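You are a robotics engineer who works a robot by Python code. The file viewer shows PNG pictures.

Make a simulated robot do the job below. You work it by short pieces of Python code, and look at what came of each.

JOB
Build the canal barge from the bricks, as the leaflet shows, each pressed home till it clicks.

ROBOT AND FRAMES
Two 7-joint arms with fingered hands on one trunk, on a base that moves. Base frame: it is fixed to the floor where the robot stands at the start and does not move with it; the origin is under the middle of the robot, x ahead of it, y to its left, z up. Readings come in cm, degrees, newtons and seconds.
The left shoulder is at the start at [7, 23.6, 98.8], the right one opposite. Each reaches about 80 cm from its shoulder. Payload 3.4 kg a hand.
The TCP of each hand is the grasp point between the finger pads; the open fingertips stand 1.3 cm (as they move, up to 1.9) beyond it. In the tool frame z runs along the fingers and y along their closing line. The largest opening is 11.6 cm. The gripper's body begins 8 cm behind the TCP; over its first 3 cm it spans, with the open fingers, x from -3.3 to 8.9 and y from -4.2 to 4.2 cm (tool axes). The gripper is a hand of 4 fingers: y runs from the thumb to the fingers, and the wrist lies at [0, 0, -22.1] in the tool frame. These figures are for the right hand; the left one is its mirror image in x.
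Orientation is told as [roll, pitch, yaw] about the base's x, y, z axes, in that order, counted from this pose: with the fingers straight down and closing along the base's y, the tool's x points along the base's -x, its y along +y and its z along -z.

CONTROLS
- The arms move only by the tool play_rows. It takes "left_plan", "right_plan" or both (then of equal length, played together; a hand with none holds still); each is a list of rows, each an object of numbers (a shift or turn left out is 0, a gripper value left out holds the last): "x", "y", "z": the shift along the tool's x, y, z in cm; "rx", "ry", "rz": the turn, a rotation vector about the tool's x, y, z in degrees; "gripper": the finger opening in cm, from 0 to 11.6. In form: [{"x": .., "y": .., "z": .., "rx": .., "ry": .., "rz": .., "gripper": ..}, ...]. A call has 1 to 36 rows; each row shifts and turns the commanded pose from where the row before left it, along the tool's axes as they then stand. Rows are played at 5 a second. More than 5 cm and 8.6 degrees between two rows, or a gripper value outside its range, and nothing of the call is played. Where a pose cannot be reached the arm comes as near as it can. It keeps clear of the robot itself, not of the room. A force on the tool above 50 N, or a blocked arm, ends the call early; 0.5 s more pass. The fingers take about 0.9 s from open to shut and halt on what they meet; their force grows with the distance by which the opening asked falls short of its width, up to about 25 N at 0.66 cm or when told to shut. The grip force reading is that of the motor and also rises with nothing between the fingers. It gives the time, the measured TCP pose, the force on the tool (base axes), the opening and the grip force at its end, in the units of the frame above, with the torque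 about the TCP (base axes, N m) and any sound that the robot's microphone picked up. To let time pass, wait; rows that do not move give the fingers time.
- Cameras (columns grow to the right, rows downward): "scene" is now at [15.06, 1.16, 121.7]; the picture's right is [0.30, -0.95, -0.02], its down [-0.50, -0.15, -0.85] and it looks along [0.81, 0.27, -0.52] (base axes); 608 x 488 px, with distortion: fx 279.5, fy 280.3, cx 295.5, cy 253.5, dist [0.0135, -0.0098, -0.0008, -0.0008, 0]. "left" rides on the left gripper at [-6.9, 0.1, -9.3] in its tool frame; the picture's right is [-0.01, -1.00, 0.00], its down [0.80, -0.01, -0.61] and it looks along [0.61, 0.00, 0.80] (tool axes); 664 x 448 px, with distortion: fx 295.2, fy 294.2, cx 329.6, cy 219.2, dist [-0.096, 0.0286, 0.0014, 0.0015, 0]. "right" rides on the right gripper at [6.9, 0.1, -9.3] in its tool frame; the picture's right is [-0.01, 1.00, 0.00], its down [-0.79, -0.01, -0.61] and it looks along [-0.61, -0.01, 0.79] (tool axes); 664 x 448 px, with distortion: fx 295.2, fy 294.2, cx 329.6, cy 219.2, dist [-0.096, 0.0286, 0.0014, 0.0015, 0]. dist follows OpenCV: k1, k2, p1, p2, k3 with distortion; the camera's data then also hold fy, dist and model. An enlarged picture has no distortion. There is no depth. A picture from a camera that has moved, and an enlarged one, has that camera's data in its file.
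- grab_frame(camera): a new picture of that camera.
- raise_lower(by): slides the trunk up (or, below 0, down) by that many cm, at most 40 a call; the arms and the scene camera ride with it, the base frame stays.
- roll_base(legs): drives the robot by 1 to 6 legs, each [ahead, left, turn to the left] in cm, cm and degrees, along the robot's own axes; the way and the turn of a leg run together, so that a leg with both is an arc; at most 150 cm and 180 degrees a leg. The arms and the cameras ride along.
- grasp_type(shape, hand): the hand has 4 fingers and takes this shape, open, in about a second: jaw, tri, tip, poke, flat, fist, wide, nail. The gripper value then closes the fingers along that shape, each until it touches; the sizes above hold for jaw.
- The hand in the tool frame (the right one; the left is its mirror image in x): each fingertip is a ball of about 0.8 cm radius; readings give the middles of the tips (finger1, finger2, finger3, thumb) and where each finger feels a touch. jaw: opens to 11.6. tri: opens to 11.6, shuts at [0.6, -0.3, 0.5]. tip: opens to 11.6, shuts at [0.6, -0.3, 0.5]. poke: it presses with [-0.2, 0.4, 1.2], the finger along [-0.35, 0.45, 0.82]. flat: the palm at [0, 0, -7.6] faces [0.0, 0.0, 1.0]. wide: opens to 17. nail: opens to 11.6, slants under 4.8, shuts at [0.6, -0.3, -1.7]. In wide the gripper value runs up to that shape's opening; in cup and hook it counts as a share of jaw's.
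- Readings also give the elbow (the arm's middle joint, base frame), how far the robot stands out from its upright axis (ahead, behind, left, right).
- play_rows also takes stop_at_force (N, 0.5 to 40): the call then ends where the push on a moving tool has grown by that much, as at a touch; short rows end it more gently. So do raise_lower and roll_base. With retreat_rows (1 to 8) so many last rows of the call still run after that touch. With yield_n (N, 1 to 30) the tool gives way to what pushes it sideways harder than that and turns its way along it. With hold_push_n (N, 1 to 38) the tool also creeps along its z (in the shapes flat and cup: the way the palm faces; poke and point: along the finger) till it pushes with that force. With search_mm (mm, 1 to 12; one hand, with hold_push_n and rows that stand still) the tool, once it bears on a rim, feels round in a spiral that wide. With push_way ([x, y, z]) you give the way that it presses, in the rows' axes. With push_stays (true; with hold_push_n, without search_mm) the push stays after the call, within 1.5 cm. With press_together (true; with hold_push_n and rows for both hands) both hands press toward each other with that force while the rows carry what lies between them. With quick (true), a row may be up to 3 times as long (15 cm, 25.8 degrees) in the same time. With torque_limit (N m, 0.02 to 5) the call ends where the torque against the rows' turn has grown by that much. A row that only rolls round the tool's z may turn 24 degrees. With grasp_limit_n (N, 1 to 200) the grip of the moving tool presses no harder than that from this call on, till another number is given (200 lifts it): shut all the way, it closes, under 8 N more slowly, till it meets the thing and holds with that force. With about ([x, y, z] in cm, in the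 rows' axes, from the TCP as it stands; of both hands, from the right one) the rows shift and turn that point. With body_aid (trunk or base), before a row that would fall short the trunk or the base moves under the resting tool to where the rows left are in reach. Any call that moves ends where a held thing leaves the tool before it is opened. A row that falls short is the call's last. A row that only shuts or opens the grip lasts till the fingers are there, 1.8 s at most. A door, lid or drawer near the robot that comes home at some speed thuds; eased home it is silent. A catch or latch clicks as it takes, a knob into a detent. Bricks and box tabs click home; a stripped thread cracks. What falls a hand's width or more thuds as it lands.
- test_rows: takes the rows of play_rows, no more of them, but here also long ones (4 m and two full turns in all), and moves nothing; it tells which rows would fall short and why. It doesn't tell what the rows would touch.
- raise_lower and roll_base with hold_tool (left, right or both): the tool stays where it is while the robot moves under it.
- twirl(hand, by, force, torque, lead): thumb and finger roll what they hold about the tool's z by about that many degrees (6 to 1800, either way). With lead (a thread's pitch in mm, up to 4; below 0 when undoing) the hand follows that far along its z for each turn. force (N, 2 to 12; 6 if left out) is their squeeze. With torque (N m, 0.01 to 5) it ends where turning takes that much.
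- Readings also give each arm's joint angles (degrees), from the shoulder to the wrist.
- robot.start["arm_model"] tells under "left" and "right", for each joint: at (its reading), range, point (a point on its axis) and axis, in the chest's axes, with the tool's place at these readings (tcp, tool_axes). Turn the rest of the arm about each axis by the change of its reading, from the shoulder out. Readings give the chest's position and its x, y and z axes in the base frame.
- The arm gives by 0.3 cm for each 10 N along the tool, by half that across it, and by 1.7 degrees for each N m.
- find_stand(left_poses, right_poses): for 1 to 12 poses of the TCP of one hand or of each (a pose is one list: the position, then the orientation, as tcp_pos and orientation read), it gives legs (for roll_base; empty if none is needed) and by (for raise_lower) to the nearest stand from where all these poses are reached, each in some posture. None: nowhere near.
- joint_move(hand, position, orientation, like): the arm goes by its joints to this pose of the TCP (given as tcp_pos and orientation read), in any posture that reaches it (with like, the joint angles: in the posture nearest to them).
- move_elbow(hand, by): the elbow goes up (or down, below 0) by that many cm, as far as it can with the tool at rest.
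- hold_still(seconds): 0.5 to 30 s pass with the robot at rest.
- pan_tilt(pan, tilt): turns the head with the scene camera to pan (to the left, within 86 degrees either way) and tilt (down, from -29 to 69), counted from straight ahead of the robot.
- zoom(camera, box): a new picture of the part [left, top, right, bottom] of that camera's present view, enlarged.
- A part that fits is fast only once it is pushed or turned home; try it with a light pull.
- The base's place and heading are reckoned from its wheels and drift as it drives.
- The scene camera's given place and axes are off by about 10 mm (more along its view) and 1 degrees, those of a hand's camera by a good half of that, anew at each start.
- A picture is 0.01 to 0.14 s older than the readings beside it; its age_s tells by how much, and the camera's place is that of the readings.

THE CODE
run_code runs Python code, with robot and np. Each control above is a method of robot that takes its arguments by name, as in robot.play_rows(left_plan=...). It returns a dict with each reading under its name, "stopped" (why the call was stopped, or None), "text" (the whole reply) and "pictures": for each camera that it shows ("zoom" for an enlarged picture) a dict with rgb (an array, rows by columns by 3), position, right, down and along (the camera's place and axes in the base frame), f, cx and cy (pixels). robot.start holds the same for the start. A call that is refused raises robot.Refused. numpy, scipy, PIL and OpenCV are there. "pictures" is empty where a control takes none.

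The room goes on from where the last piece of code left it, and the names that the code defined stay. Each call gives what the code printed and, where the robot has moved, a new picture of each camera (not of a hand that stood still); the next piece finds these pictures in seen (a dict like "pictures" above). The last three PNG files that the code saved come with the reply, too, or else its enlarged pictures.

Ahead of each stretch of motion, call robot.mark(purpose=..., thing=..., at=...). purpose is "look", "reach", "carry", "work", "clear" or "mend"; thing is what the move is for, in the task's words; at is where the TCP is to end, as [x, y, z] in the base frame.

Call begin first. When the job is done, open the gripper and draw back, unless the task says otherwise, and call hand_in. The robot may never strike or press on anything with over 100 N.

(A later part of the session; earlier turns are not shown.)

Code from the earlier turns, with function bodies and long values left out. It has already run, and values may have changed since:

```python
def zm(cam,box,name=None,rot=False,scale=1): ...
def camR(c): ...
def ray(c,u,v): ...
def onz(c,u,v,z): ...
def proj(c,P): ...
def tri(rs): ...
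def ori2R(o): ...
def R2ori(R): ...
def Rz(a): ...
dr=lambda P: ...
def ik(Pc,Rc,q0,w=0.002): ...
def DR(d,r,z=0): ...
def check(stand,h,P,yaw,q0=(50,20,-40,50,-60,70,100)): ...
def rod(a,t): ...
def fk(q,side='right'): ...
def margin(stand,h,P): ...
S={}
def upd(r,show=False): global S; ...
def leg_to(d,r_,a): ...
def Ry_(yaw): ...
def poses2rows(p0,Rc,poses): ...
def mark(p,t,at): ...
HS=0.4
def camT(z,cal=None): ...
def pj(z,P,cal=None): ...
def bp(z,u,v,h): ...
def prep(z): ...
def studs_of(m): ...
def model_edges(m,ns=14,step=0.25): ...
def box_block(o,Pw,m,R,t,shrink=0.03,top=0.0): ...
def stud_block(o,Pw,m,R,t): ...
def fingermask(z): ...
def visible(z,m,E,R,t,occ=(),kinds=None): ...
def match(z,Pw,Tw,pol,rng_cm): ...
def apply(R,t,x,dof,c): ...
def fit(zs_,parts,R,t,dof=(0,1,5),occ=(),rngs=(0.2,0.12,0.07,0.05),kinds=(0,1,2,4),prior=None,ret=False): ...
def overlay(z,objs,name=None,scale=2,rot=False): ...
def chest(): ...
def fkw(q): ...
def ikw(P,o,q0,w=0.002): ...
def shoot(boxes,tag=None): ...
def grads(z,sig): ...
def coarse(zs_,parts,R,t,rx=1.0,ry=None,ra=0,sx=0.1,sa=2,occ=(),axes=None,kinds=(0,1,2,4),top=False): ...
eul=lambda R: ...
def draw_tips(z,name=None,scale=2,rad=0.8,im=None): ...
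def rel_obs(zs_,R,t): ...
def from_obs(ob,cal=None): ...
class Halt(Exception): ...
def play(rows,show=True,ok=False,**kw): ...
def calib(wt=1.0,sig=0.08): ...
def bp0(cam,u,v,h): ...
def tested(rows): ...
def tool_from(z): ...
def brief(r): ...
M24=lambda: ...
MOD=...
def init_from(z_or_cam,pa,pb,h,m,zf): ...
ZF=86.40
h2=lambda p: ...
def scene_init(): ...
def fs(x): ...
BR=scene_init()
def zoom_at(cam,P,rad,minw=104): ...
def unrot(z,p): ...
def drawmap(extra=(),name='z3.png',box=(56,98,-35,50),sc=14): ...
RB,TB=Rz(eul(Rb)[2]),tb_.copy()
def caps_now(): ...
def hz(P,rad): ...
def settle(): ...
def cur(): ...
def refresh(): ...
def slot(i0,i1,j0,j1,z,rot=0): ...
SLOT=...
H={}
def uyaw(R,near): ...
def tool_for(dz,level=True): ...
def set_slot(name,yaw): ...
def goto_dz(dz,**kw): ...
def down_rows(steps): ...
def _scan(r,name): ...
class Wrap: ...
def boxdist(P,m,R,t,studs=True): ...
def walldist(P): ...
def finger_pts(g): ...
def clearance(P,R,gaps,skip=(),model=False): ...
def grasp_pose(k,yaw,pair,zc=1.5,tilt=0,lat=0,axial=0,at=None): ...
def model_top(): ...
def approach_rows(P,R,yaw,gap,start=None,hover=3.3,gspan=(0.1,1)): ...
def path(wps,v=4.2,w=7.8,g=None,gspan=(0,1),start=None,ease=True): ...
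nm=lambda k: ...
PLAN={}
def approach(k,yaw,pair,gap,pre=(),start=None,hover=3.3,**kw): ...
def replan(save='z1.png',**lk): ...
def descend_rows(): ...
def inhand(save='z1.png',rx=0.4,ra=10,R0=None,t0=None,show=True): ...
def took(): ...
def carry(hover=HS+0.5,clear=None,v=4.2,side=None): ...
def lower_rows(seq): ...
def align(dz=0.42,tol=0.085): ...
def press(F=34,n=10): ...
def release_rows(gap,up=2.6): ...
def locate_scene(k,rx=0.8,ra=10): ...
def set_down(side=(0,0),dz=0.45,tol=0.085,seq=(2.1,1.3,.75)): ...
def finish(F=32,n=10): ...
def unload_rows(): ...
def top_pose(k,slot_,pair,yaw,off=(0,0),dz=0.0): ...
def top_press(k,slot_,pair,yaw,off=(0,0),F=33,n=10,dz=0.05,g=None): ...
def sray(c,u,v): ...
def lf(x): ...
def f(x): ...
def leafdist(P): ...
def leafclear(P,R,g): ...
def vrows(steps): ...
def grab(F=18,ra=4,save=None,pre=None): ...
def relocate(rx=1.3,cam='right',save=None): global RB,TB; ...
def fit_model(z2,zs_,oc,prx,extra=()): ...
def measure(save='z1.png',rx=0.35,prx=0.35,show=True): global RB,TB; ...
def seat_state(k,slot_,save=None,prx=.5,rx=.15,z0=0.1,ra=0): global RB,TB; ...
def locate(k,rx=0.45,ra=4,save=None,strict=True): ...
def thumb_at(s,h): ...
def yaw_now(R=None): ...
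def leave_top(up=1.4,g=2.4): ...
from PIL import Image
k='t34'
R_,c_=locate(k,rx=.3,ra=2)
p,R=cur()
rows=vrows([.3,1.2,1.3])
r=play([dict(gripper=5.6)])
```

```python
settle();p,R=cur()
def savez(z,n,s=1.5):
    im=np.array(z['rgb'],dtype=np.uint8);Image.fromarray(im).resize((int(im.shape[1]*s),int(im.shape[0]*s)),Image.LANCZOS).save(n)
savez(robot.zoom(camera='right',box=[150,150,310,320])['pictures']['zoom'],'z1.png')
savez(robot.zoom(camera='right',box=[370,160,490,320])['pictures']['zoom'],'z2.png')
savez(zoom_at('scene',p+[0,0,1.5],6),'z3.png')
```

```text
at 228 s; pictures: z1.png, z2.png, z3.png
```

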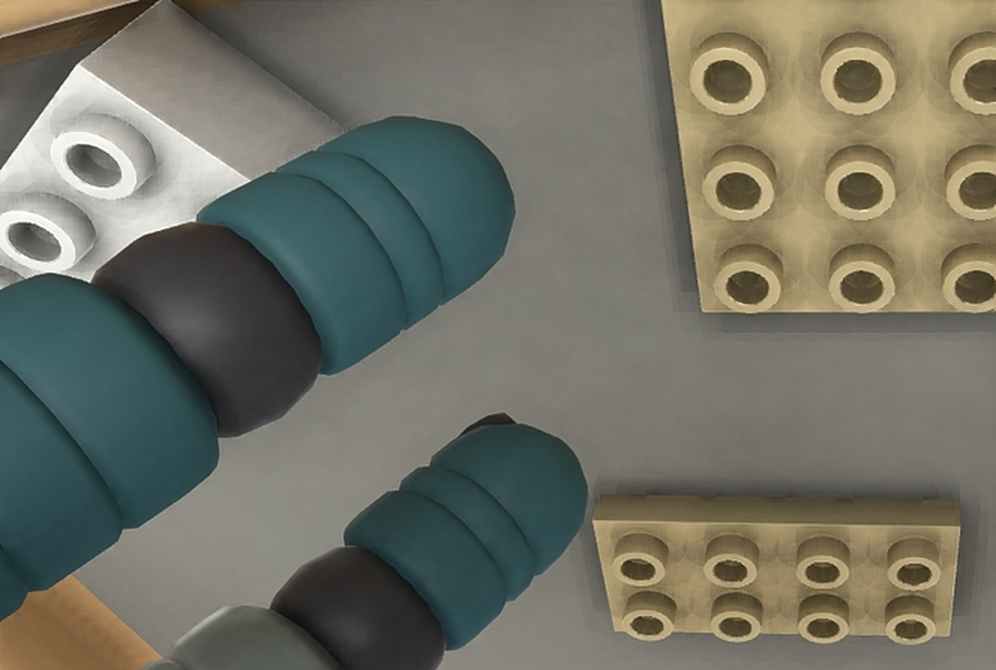

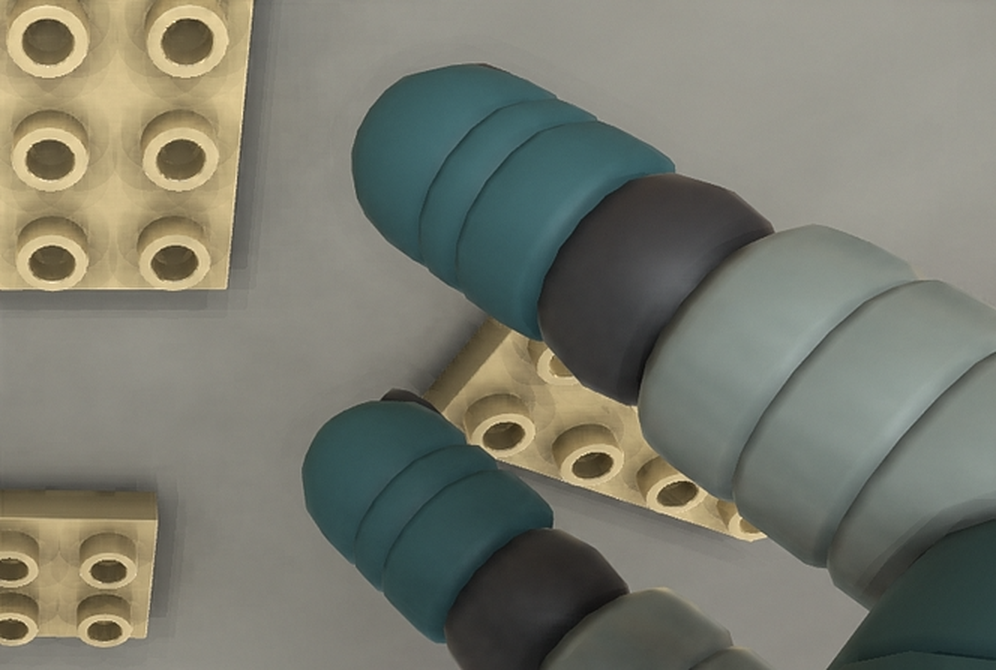

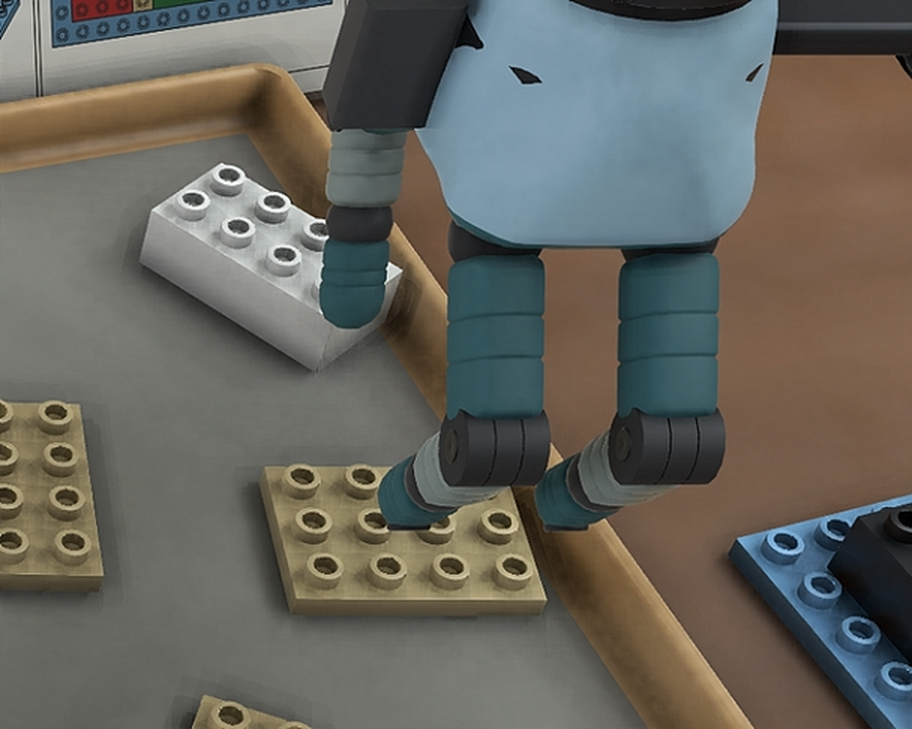

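```python
def ray_tool(z,uv,xpl,s=1.5):
    p,R=cur();u,v=np.array(uv)/s
    d=np.array(z['along'])+np.array(z['right'])*(u-z['cx'])/z['f']+np.array(z['down'])*(v-z['cy'])/z['f']
    o=R.T@(np.array(z['position'])-p);d=R.T@d;return (o+d*(xpl-o[0])/d[0]).round(2)
za=robot.zoom(camera='right',box=[150,150,310,320])['pictures']['zoom'];zb=robot.zoom(camera='right',box=[370,160,490,320])['pictures']['zoom']
print('near+',ray_tool(zb,(448,160),1.9),ray_tool(zb,(655,290),1.9))
print('far+',ray_tool(zb,(372,470),-1.9),ray_tool(zb,(535,615),-1.9),[ray_tool(zb,q,-1.45) for q in((397,390),(382,397),(435,405))])
print('far-',ray_tool(za,(512,497),-1.9),ray_tool(za,(358,635),-1.9),[ray_tool(za,q,-1.45) for q in((500,413),(515,420),(465,430))])
print('near-',ray_tool(za,(420,210),1.9),ray_tool(za,(208,330),1.9))
savez(robot.zoom(camera='right',box=[380,245,430,295])['pictures']['zoom'],'z1.png')
```

```text
near+ [ 1.9   2.78 -1.71] [ 1.9   3.74 -3.26]
far+ [-1.9   2.8  -1.38] [-1.9   3.88 -3.04] [array([-1.45,  3.11, -0.74]), array([-1.45,  2.94, -0.84]), array([-1.45,  3.43, -0.95])]
far- [-1.9  -3.91 -1.57] [-1.9  -4.88 -3.21] [array([-1.45, -4.15, -0.8 ]), array([-1.45, -3.96, -0.9 ]), array([-1.45, -4.45, -1.05])]
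near- [ 1.9  -3.74 -1.91] [ 1.9  -4.72 -3.38]
at 228 s; pictures: z1.png
```

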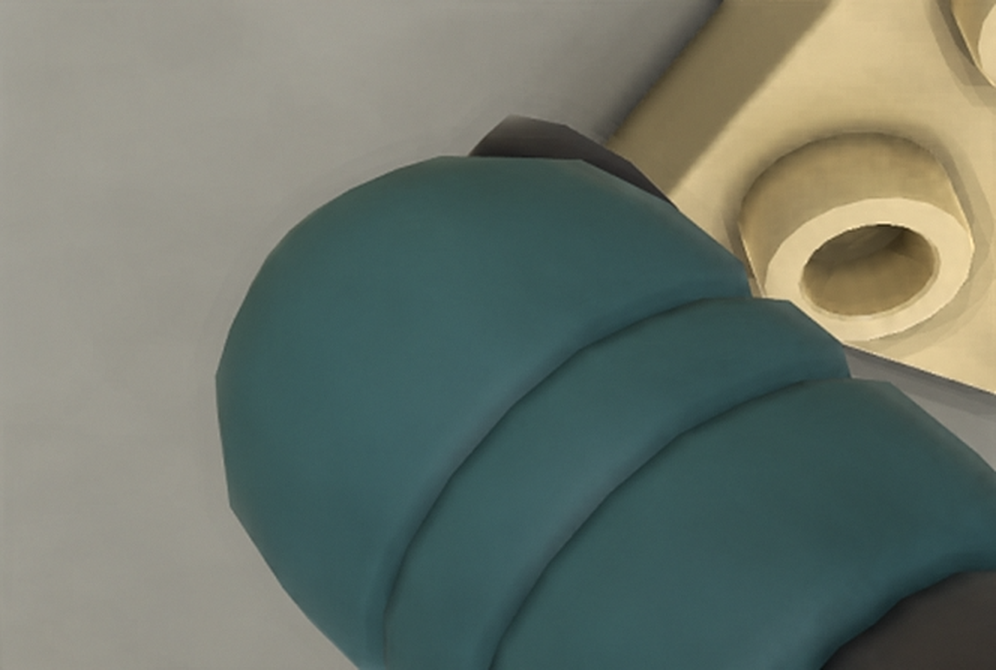

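```python
r=play([dict(gripper=4.8)]);print(r['right_fingertips'])
settle();p,R=cur()
zb=robot.zoom(camera='right',box=[350,170,490,340])['pictures']['zoom'];savez(zb,'z2.png')
savez(zoom_at('scene',p+[0,0,1.5],6),'z3.png')
```

```text
time_s: 229.5 | tcp_pos: [76.93, 3.19, 91.09] | orientation: [-0.1, 0.3, 88.8] | force: [-0.6, -0.5, -0.7] | torque: [-0.02, -0.04, 0.02] | finger_gap: 4.86 | grip_force: 0.1 | joint angles: [62.7, 100.2, -66.9, 109.4, -87.1, 85.0, 44.2]
     {'right_mean force': [-0.13, 0.1, -0.09]}
[[1.82, 2.69, -1.31], [-1.88, 2.69, -1.26], [-1.89, -2.67, -1.24], [1.9, -2.84, -1.22]]
at 230 s; pictures: scene, right, z2.png, z3.png
```

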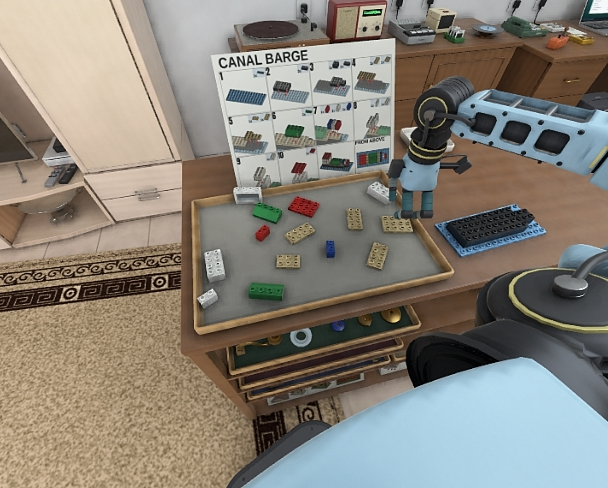

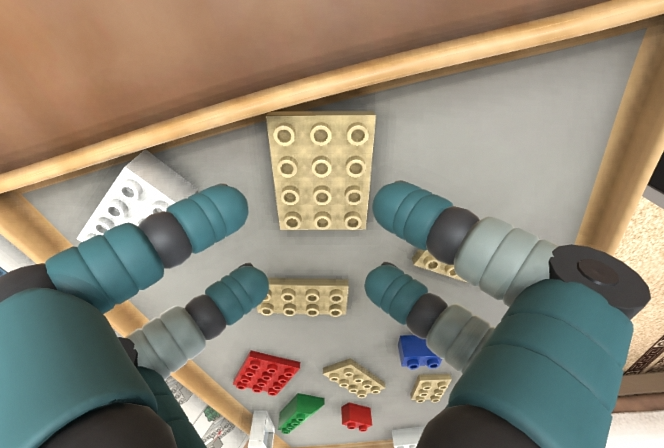

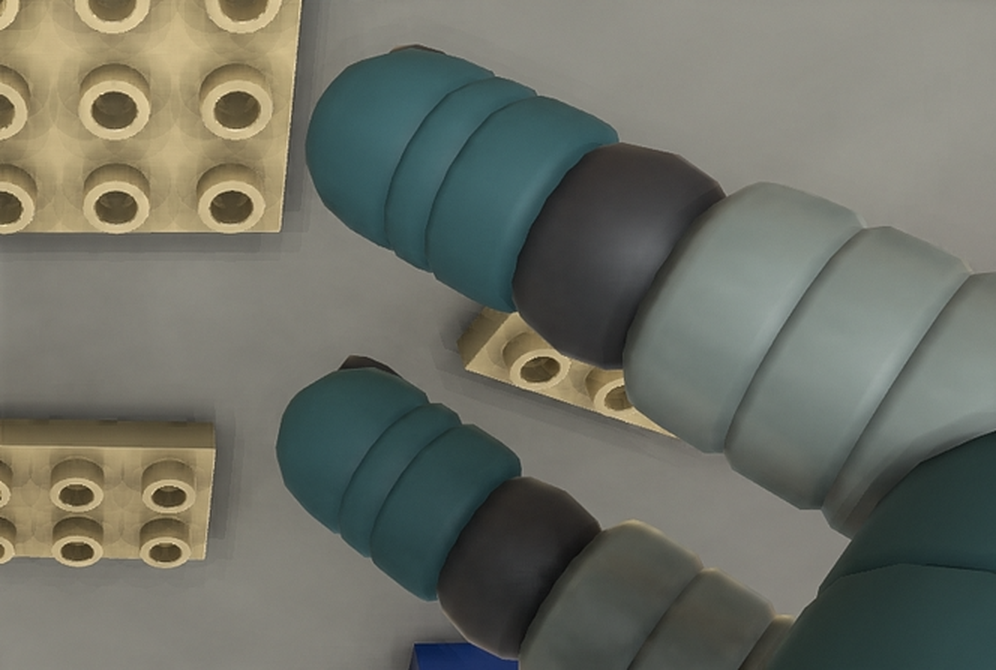

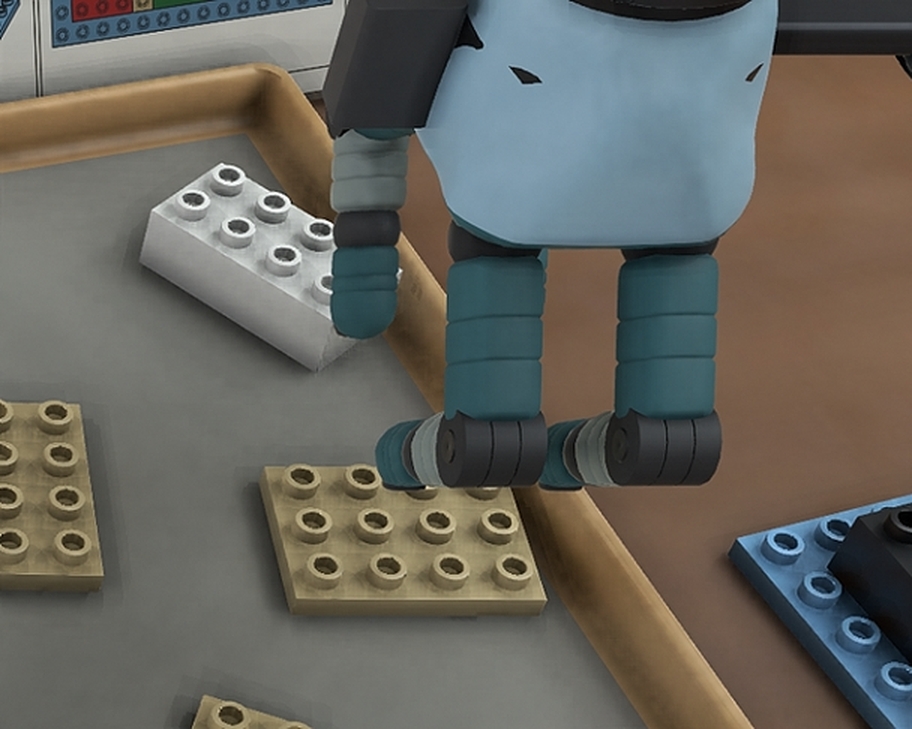

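```python
def nail_tip(g): return np.interp(g,[0,4.8,5.6,7.0],[.8,2.72,3.54,4.3]),np.interp(g,[0,4.8,5.6,7.0],[-1.7,-1.26,-.86,.3])
_fp_jaw=finger_pts
def finger_pts(g):
    if S['right_shape']!='nail': return _fp_jaw(g)
    y,z=nail_tip(g);P=[];rad=[]
    for x in(1.9,-1.9):
        for sg in(1,-1):
            A=np.array([x,sg*y,z]);B=np.array([x,sg*(y+3.9),z-3.7])
            for s_ in np.linspace(0,1,8): P.append(A+(B-A)*s_);rad.append(.8+.3*s_)
    return np.array(P),np.array(rad)
k='t34';R_,c_=locate(k,rx=.3,ra=2);g=5.2;yaw=eul(R_)[2]+180;Rt=Ry_(yaw)
P=c_+[0,0,.87+nail_tip(g)[1]+.12]-Rt[:,0]*.2
print(P,clearance(P,Rt,[g]))
PLAN.update(k=k,P=P,o=uyaw(Rt,yaw));mark('reach',nm(k),P)
rows=descend_rows();rows[0]['gripper']=g
r=play(rows);print(r['right_fingertips'])
r=play([dict()]*4,hold_push_n=3);print(r['right_fingertips']);settle();print(cur()[0][2]-c_[2])
```

```text
located t34 [76.843  3.121 86.582] -91.84 moved [0.03 0.1  0.12] 0.92 385
[76.849  3.321 86.512] {'t34': 0.03, 'wall': 0.38, 'w2': 1.27, 'tc': 2.14}
time_s: 230.8 | tcp_pos: [76.77, 3.37, 86.51] | orientation: [0.1, -0.2, 88.3] | force: [-0.1, 0.7, 0.3] | torque: [0.01, -0.01, 0.0] | finger_gap: 5.15 | grip_force: 0.1 | joint angles: [58.7, 99.2, -71.1, 109.1, -89.3, 76.9, 45.2]
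[[1.87, 3.23, -1.14], [-1.88, 3.14, -1.18], [-1.87, -3.0, -1.13], [1.88, -3.23, -1.1]]
time_s: 231.7 | tcp_pos: [76.64, 3.38, 86.34] | orientation: [0.1, -0.2, 88.3] | force: [0.3, -0.4, 3.2] | torque: [-0.01, 0.03, 0.02] | finger_gap: 5.15 | grip_force: 0.1 | joint angles: [58.6, 99.0, -71.2, 108.8, -89.3, 76.7, 45.1]
     {'right_mean force': [0.13, -0.05, 0.8], 'right_touch': [None, [-1.66, 3.29, -0.26], None, [2.17, -3.21, -0.16]]}
[[1.87, 3.23, -1.14], [-1.88, 3.14, -1.18], [-1.87, -3.0, -1.13], [1.88, -3.23, -1.1]]
-0.22650214561150506
at 232 s; pictures: scene, right, 682_zoom.png
```

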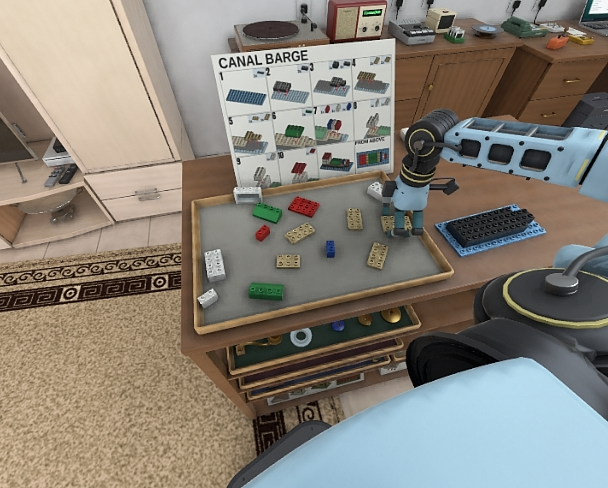

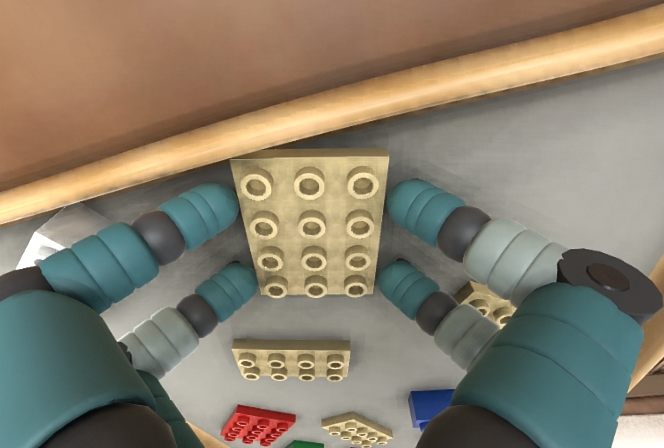

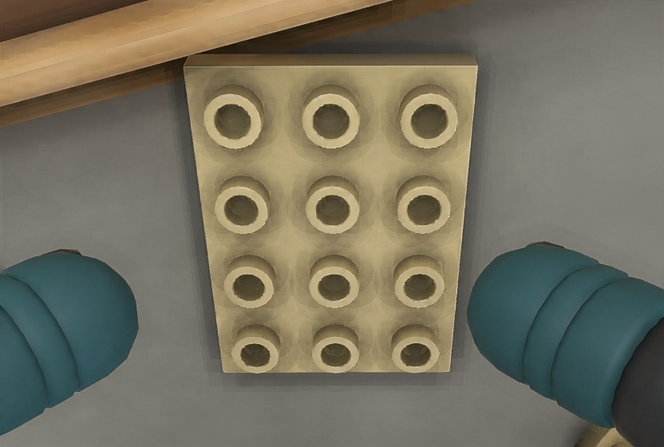

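```python
r=play([dict(gripper=0),dict()],hold_push_n=3,grasp_limit_n=5);print(r['right_fingertips'])
k='t34';settle();p,R=cur();R_,c_=BR.pop(k);H.clear();H.update(k=k,R=R.T@R_,t=R.T@(c_-p));inhand(ra=2,rx=.3)
```

```text
time_s: 232.8 | tcp_pos: [76.61, 3.4, 86.38] | orientation: [0.0, -0.2, 88.3] | force: [-0.7, -0.5, 3.9] | torque: [0.03, 0.01, 0.0] | finger_gap: 4.2 | grip_force: 5.3 | joint angles: [58.6, 99.0, -71.2, 108.9, -89.4, 76.7, 45.3]
     {'right_mean force': [-0.32, -0.01, 2.56], 'right_touch': [[1.88, 2.29, -0.83], [-1.92, 2.22, -0.92], [-1.79, -2.21, -0.86], [1.9, -2.37, -0.8]]}
[[1.84, 2.48, -1.51], [-1.91, 2.6, -1.51], [-1.92, -2.52, -1.54], [1.83, -2.51, -1.51]]
in hand [ 0.32  0.   -0.12] world [76.71  3.08 86.52] [ -0.13  -0.09 -91.57] fit 0.89 300 tips [[1.84, 2.48, -1.51], [-1.91, 2.6, -1.51], [-1.92, -2.52, -1.54], [1.83, -2.51, -1.51]]
at 233 s; pictures: scene, right, z1.png
```

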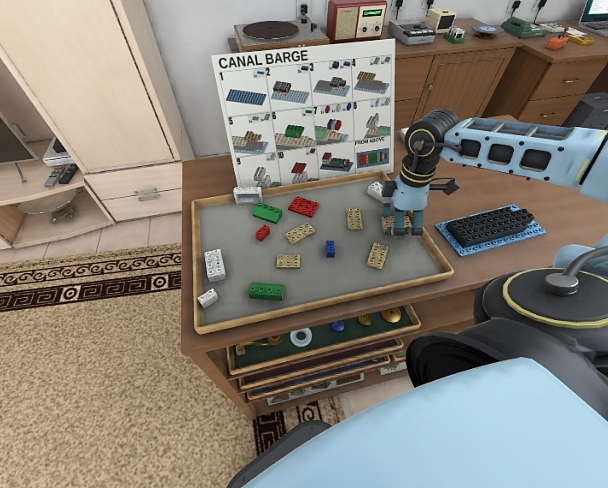

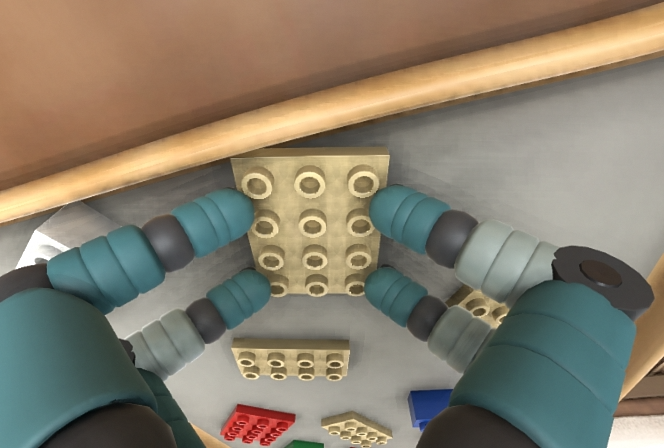

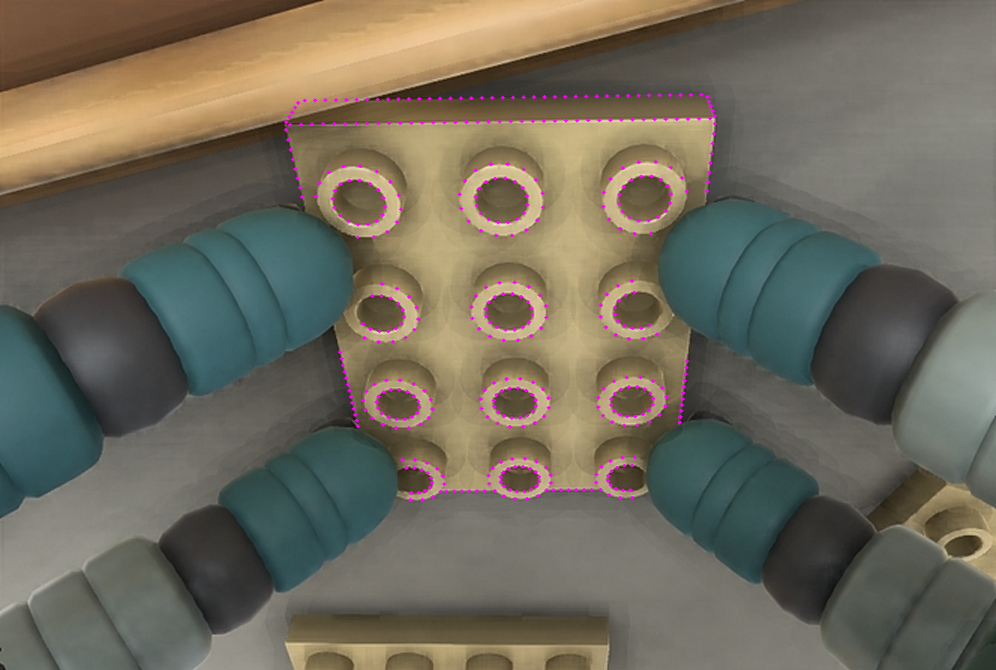

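```python
mark('carry',nm(k),TB+RB@SLOT['T1'][1]+[0,0,0])
r=play(vrows([.8,0,0]),grasp_limit_n=5);print(r['right_fingertips'])
t0=H['t'].copy();H['t']=t0+[0,0,.2]
try: inhand(ra=2,rx=.3)
except Halt as e: print(e)
```

```text
time_s: 233.7 | tcp_pos: [76.79, 3.43, 87.13] | orientation: [0.0, -0.2, 88.3] | force: [0.0, 0.3, -0.3] | torque: [0.01, -0.01, 0.0] | finger_gap: 4.05 | grip_force: 5.0 | joint angles: [59.0, 99.2, -70.4, 109.0, -89.0, 77.8, 45.1]
     {'right_mean force': [0.17, -0.08, 0.11], 'right_touch': [[1.8, 2.46, -0.72], [-2.06, 2.25, -0.8], [-1.92, -2.27, -0.74], [2.06, -2.34, -0.7]]}
[[1.83, 2.59, -1.58], [-1.91, 2.46, -1.48], [-1.92, -2.52, -1.54], [1.91, -2.49, -1.62]]
in hand [ 0.32  0.01 -0.12] world [76.86  3.05 87.15] [ -0.15  -0.84 -91.46] fit 0.88 297 tips [[1.83, 2.59, -1.58], [-1.91, 2.46, -1.48], [-1.92, -2.52, -1.54], [1.91, -2.49, -1.62]]
at 234 s; pictures: scene, right, z1.png
```

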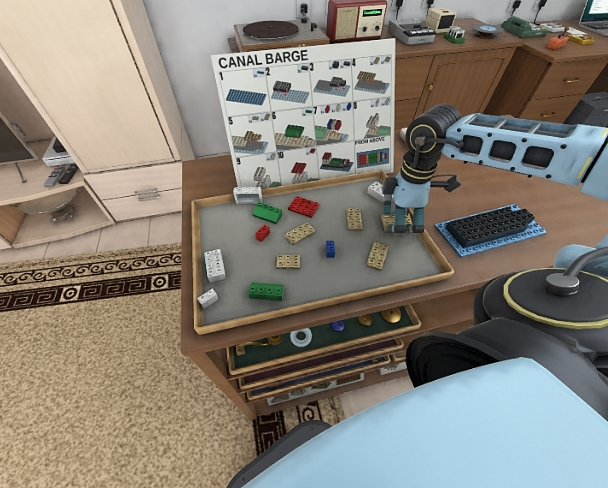

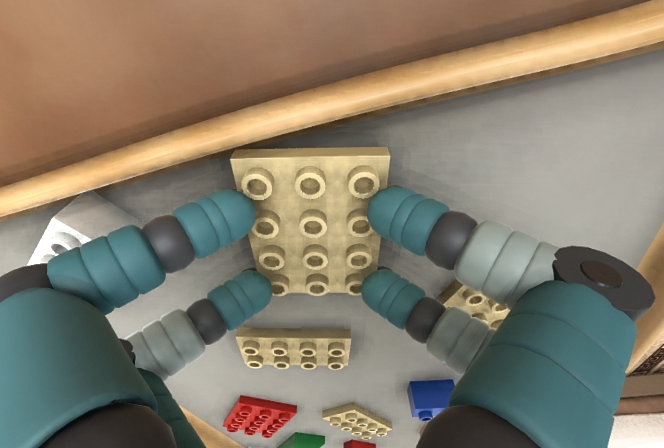

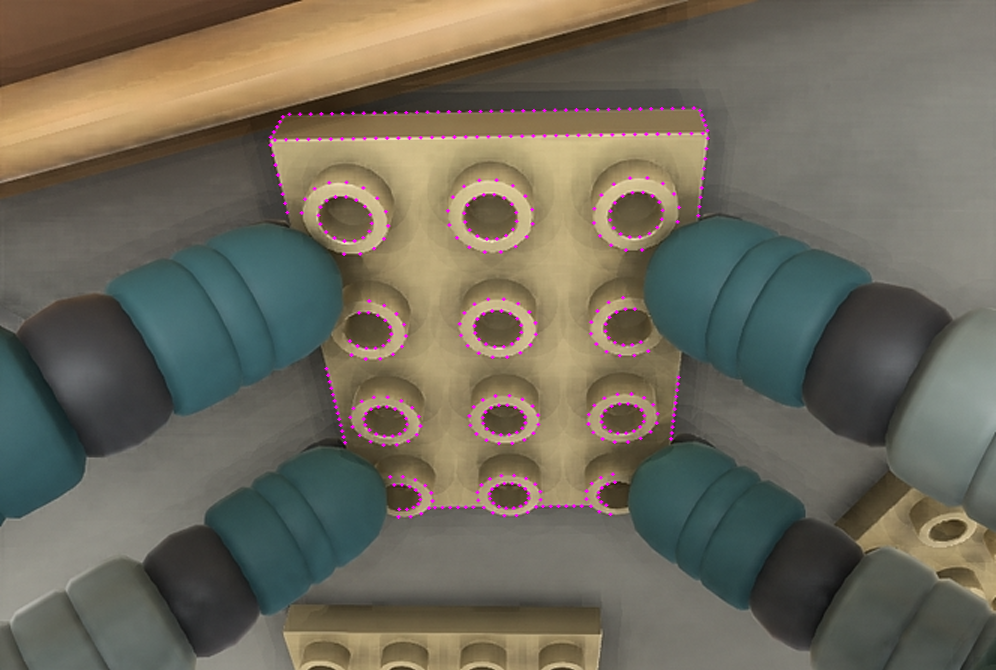

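```python
t0=H['t'].copy();upd(robot.hold_still(seconds=1.0));inhand(save=None,ra=0,rx=.15)
assert abs(H['t'][2]-t0[2])<.06
set_slot('T1',16);P,o=tool_for(.4);print(P,o,clearance(P,ori2R(o),[4.2,5.3],model=True))
carry(hover=1.6,v=3.6)
inhand(save=None,ra=2);relocate(.9);measure()
```

```text
in hand [ 0.32  0.01 -0.12] world [76.86  3.04 87.14] [ -0.12  -0.83 -91.46] fit 0.86 290 tips [[1.83, 2.59, -1.58], [-1.91, 2.46, -1.48], [-1.92, -2.52, -1.54], [1.91, -2.49, -1.62]]
[ 73.594 -10.538  88.826] [-0.182 -0.933 15.848] {'built1': 0.13, 'built2': 0.14, 'built3': 0.5, 'built0': 2.0}
time_s: 238.1 | tcp_pos: [73.52, -10.42, 89.83] | orientation: [-0.3, -1.0, 15.6] | force: [0.2, -0.5, -1.3] | torque: [0.0, 0.0, 0.0] | finger_gap: 4.02 | grip_force: 5.1 | joint angles: [60.5, 121.0, -76.8, 107.5, -79.7, 72.7, 94.1]
     {'right_touch': [[1.81, 2.44, -0.66], [-1.98, 2.3, -0.83], [-1.88, -2.24, -0.73], [2.04, -2.38, -0.67]]}
in hand [ 0.33  0.01 -0.11] world [ 73.07 -10.51  89.99] [   0.3    -0.21 -164.07] fit 0.88 294 tips [[1.83, 2.59, -1.58], [-1.91, 2.46, -1.48], [-1.92, -2.52, -1.54], [1.91, -2.49, -1.62]]
plate by right [ 75.12 -17.7   85.95] [ -0.13   0.06 -74.07] moved [-0.15 -0.16 -0.05] 0.75 0.65 497
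in hand [ 0.33  0.01 -0.11] fit 0.87 295 | plate [ 75.13 -17.7   85.95] [ -0.1    0.07 -74.05] fit 0.65 628
  brick vs slot: shift [-0.282 -0.012  1.473] turn [-0.11 -0.35 -0.01]
at 238 s; pictures: scene, right, z1.png
```

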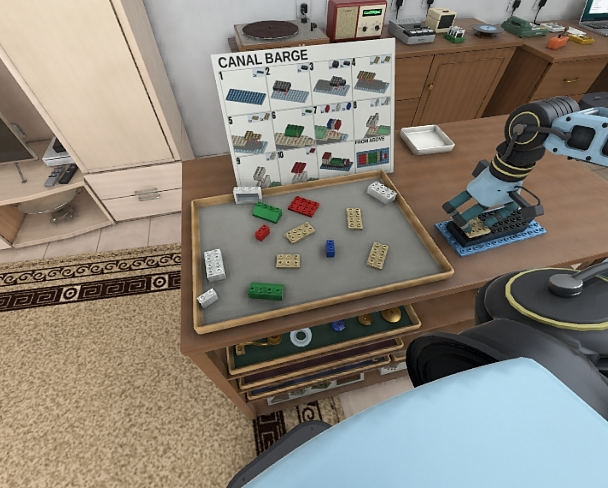

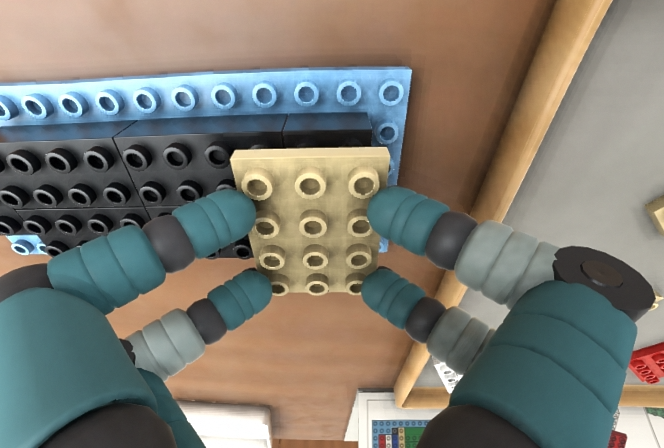

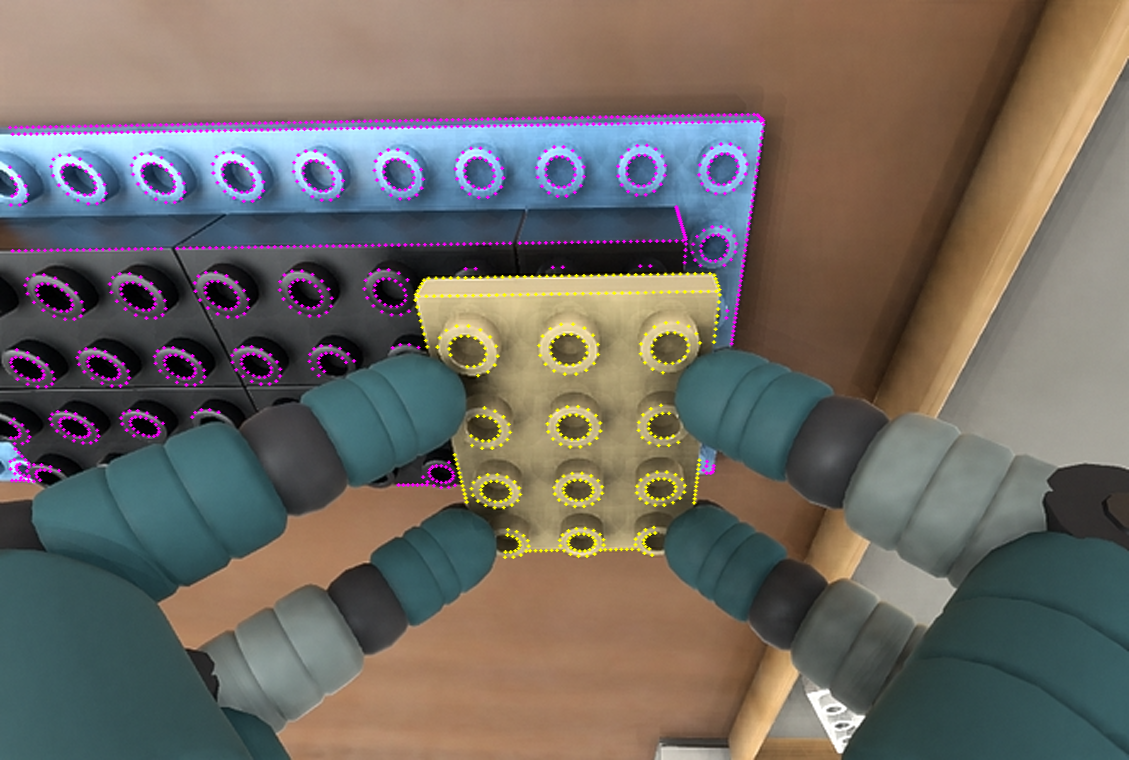

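```python
set_down((0,0),seq=(.95,));h=finish(F=36,n=11)
```

```text
stopped: stopped in row 2 (right hand): the held thing left the tool; the commanded pose is now the measured one | time_s: 239.5 | tcp_pos: [73.64, -10.81, 89.56] | orientation: [0.3, -1.0, 15.7] | force: [-1.1, -0.4, 1.8] | torque: [-0.04, -0.09, 0.02] | finger_gap: 2.14 | grip_force: 5.1 | joint angles: [60.3, 120.6, -77.4, 106.2, -79.0, 72.2, 92.8]
Traceback (most recent call last):
  File "code111", line 1, in <module>
    set_down((0,0),seq=(.95,));h=finish(F=36,n=11)
    ~~~~~~~~^^^^^^^^^^^^^^^^^^
  File "code69", line 5, in set_down
    play(lower_rows(sq),show=False)
    ~~~~^^^^^^^^^^^^^^^^^^^^^^^^^^^
  File "code28", line 9, in play
    if short or (r['stopped'] and (not ok or 'left the tool' in r['stopped'])): raise Halt(str(r['stopped']))
                                                                                ^^^^^^^^^^^^^^^^^^^^^^^^^^^^^
Halt: stopped in row 2 (right hand): the held thing left the tool; the commanded pose is now the measured one
at 240 s; pictures: scene, right, left
```

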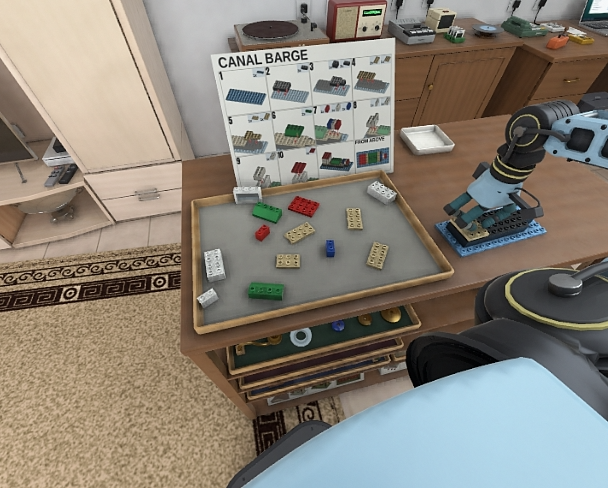

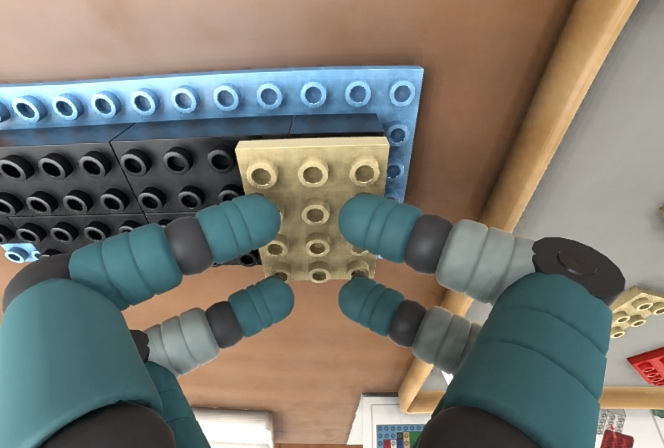

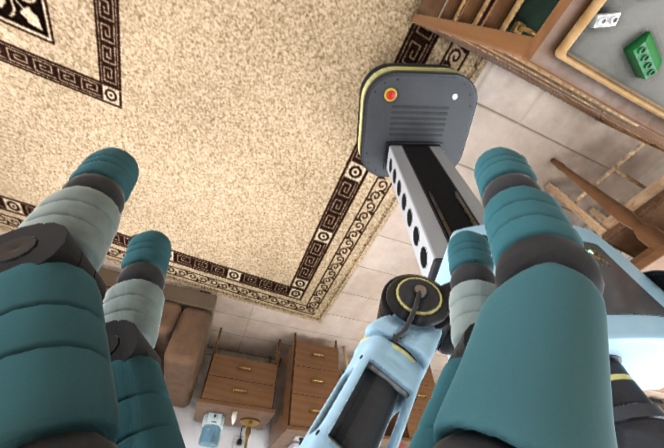

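```python
print(S['right_fingertips'],S['right_touch'],S['right_contact_force'])
e,er=seat_state('t34',H['slot'],save='z1.png',rx=.5,z0=.4,ra=4)
savez(zoom_at('scene',TB+RB@H['slot'][1],5),'z2.png')
```

```text
Traceback (most recent call last):
  File "code112", line 1, in <module>
    print(S['right_fingertips'],S['right_touch'],S['right_contact_force'])
                                ~^^^^^^^^^^^^^^^
KeyError: 'right_touch'
at 240 s; pictures: none, as the robot has not moved
```

```python
print(S['right_fingertips'],S['right_contact_force'])
e,er=seat_state('t34',H['slot'],save='z1.png',rx=.5,z0=.4,ra=4)
savez(zoom_at('scene',TB+RB@H['slot'][1],5),'z2.png')
```

```text
[[1.82, 1.54, -2.02], [-1.96, 1.69, -1.89], [-1.91, -1.69, -1.91], [1.9, -1.76, -1.95]] [-1.1, -0.4, 1.8]
plate [ 75.18 -17.8   85.95] [ -0.16   0.15 -73.9 ] 0.65 704 | brick vs slot [-0.009 -0.029  0.398] [-0.9  -0.7   0.06] 0.78 195
at 240 s; pictures: z1.png, z2.png
```

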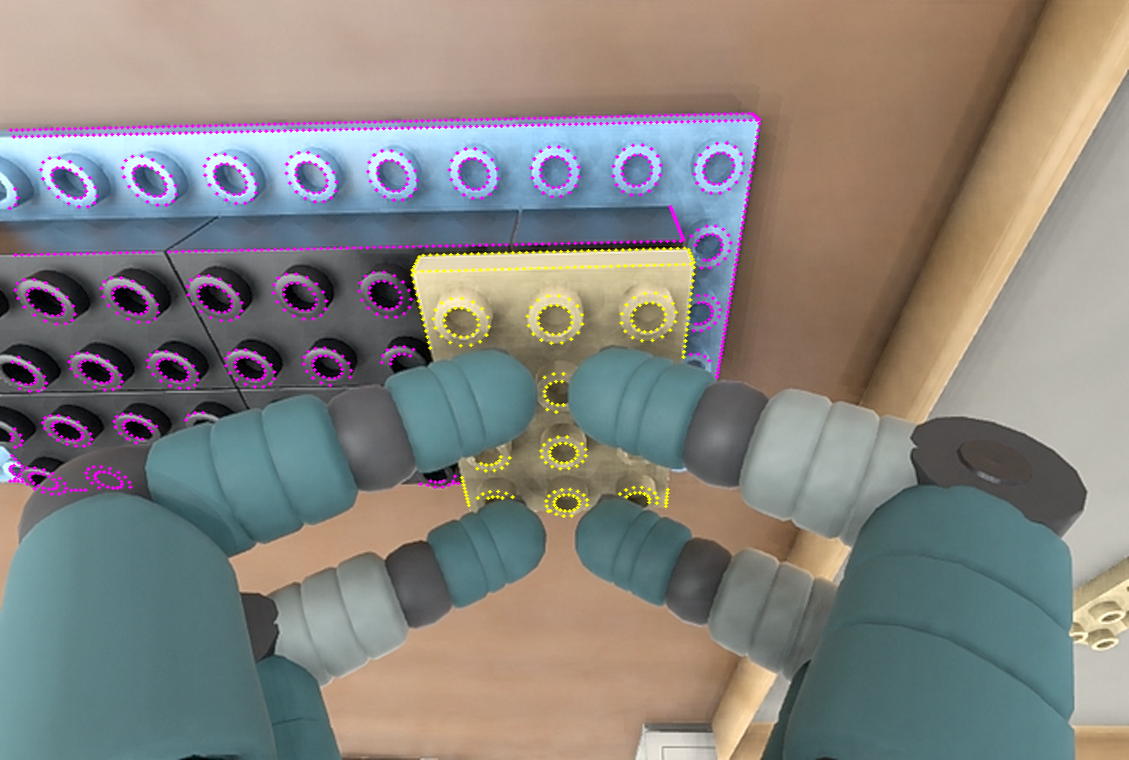

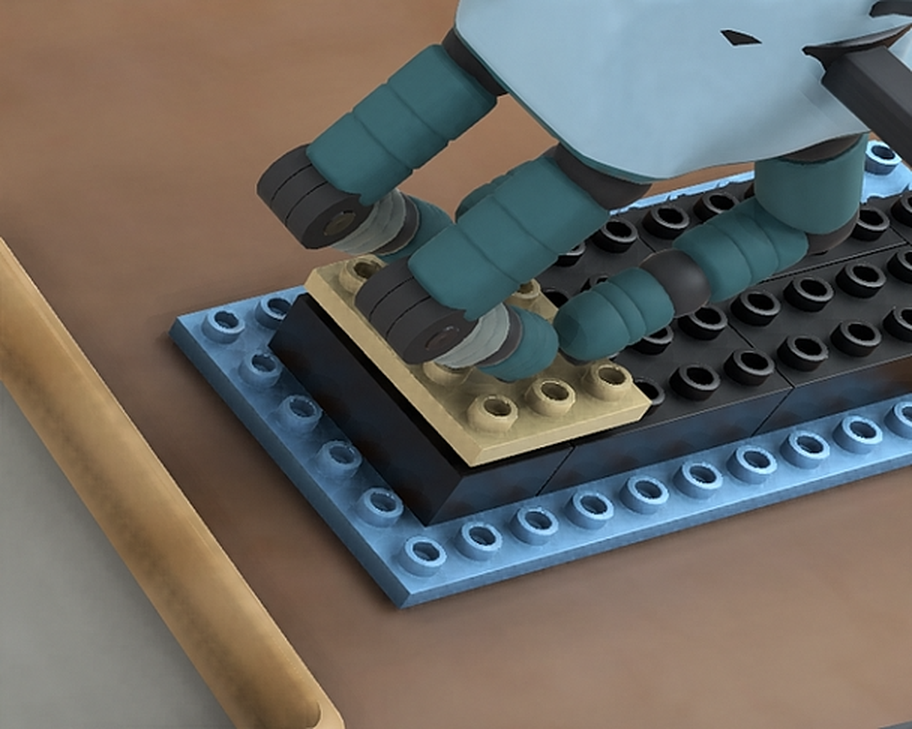

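```python
def press4(k,slot_,g=2.0,F=38,n=11,z0=.4,off=(0,0),pre=()):
    Rl,tl=slot_;p,R=cur();y0=eul(RB)[2];y=y0+90*round((yaw_now()[2]-y0)/90);Rt=Ry_(y)
    tipz=(-1.55+.93) if S['right_shape']=='nail' else 1.28
    P=TB+RB@(tl+[off[0],off[1],z0+MOD[k]['h']+HS+tipz+.12]);mark('work',nm(k),P-[0,0,.5])
    play(poses2rows(p,R,list(pre)+[(P,Rt,g)]),show=False,grasp_limit_n=200)
    r=play([dict()]*n,hold_push_n=F,ok=True);print('   tips',S['right_fingertips'],'HEARD',r.get('heard'));return r.get('heard')
press4('t34',H['slot'])
e,er=seat_state('t34',H['slot'],save='z1.png',rx=.2,z0=.1)
savez(zoom_at('scene',TB+RB@H['slot'][1],5),'z2.png')
```

```text
time_s: 245.0 | tcp_pos: [73.06, -10.77, 88.74] | orientation: [-0.5, -0.4, 16.1] | force: [3.4, -3.6, 39.6] | torque: [-0.25, 0.33, 0.11] | finger_gap: 1.78 | grip_force: 0.0 | joint angles: [58.8, 119.8, -78.2, 105.9, -79.7, 70.8, 92.9]
     {'right_mean force': [2.45, -2.25, 30.4], 'right_touch': [[2.11, 1.45, -0.89], [-1.98, 1.33, -0.95], [-2.29, -1.51, -0.79], [2.48, -1.39, -0.89]], 'heard': 'click'}
   tips [[1.94, 1.7, -1.82], [-1.86, 1.68, -1.78], [-1.83, -1.67, -1.7], [1.94, -1.75, -1.77]] HEARD click
plate [ 75.06 -17.85  85.96] [ -0.29   0.07 -73.89] 0.66 666 | brick vs slot [-0.008 -0.014  0.023] [ 0.08 -0.13 -0.05] 0.84 200
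at 245 s; pictures: scene, right, left, z1.png, z2.png
```

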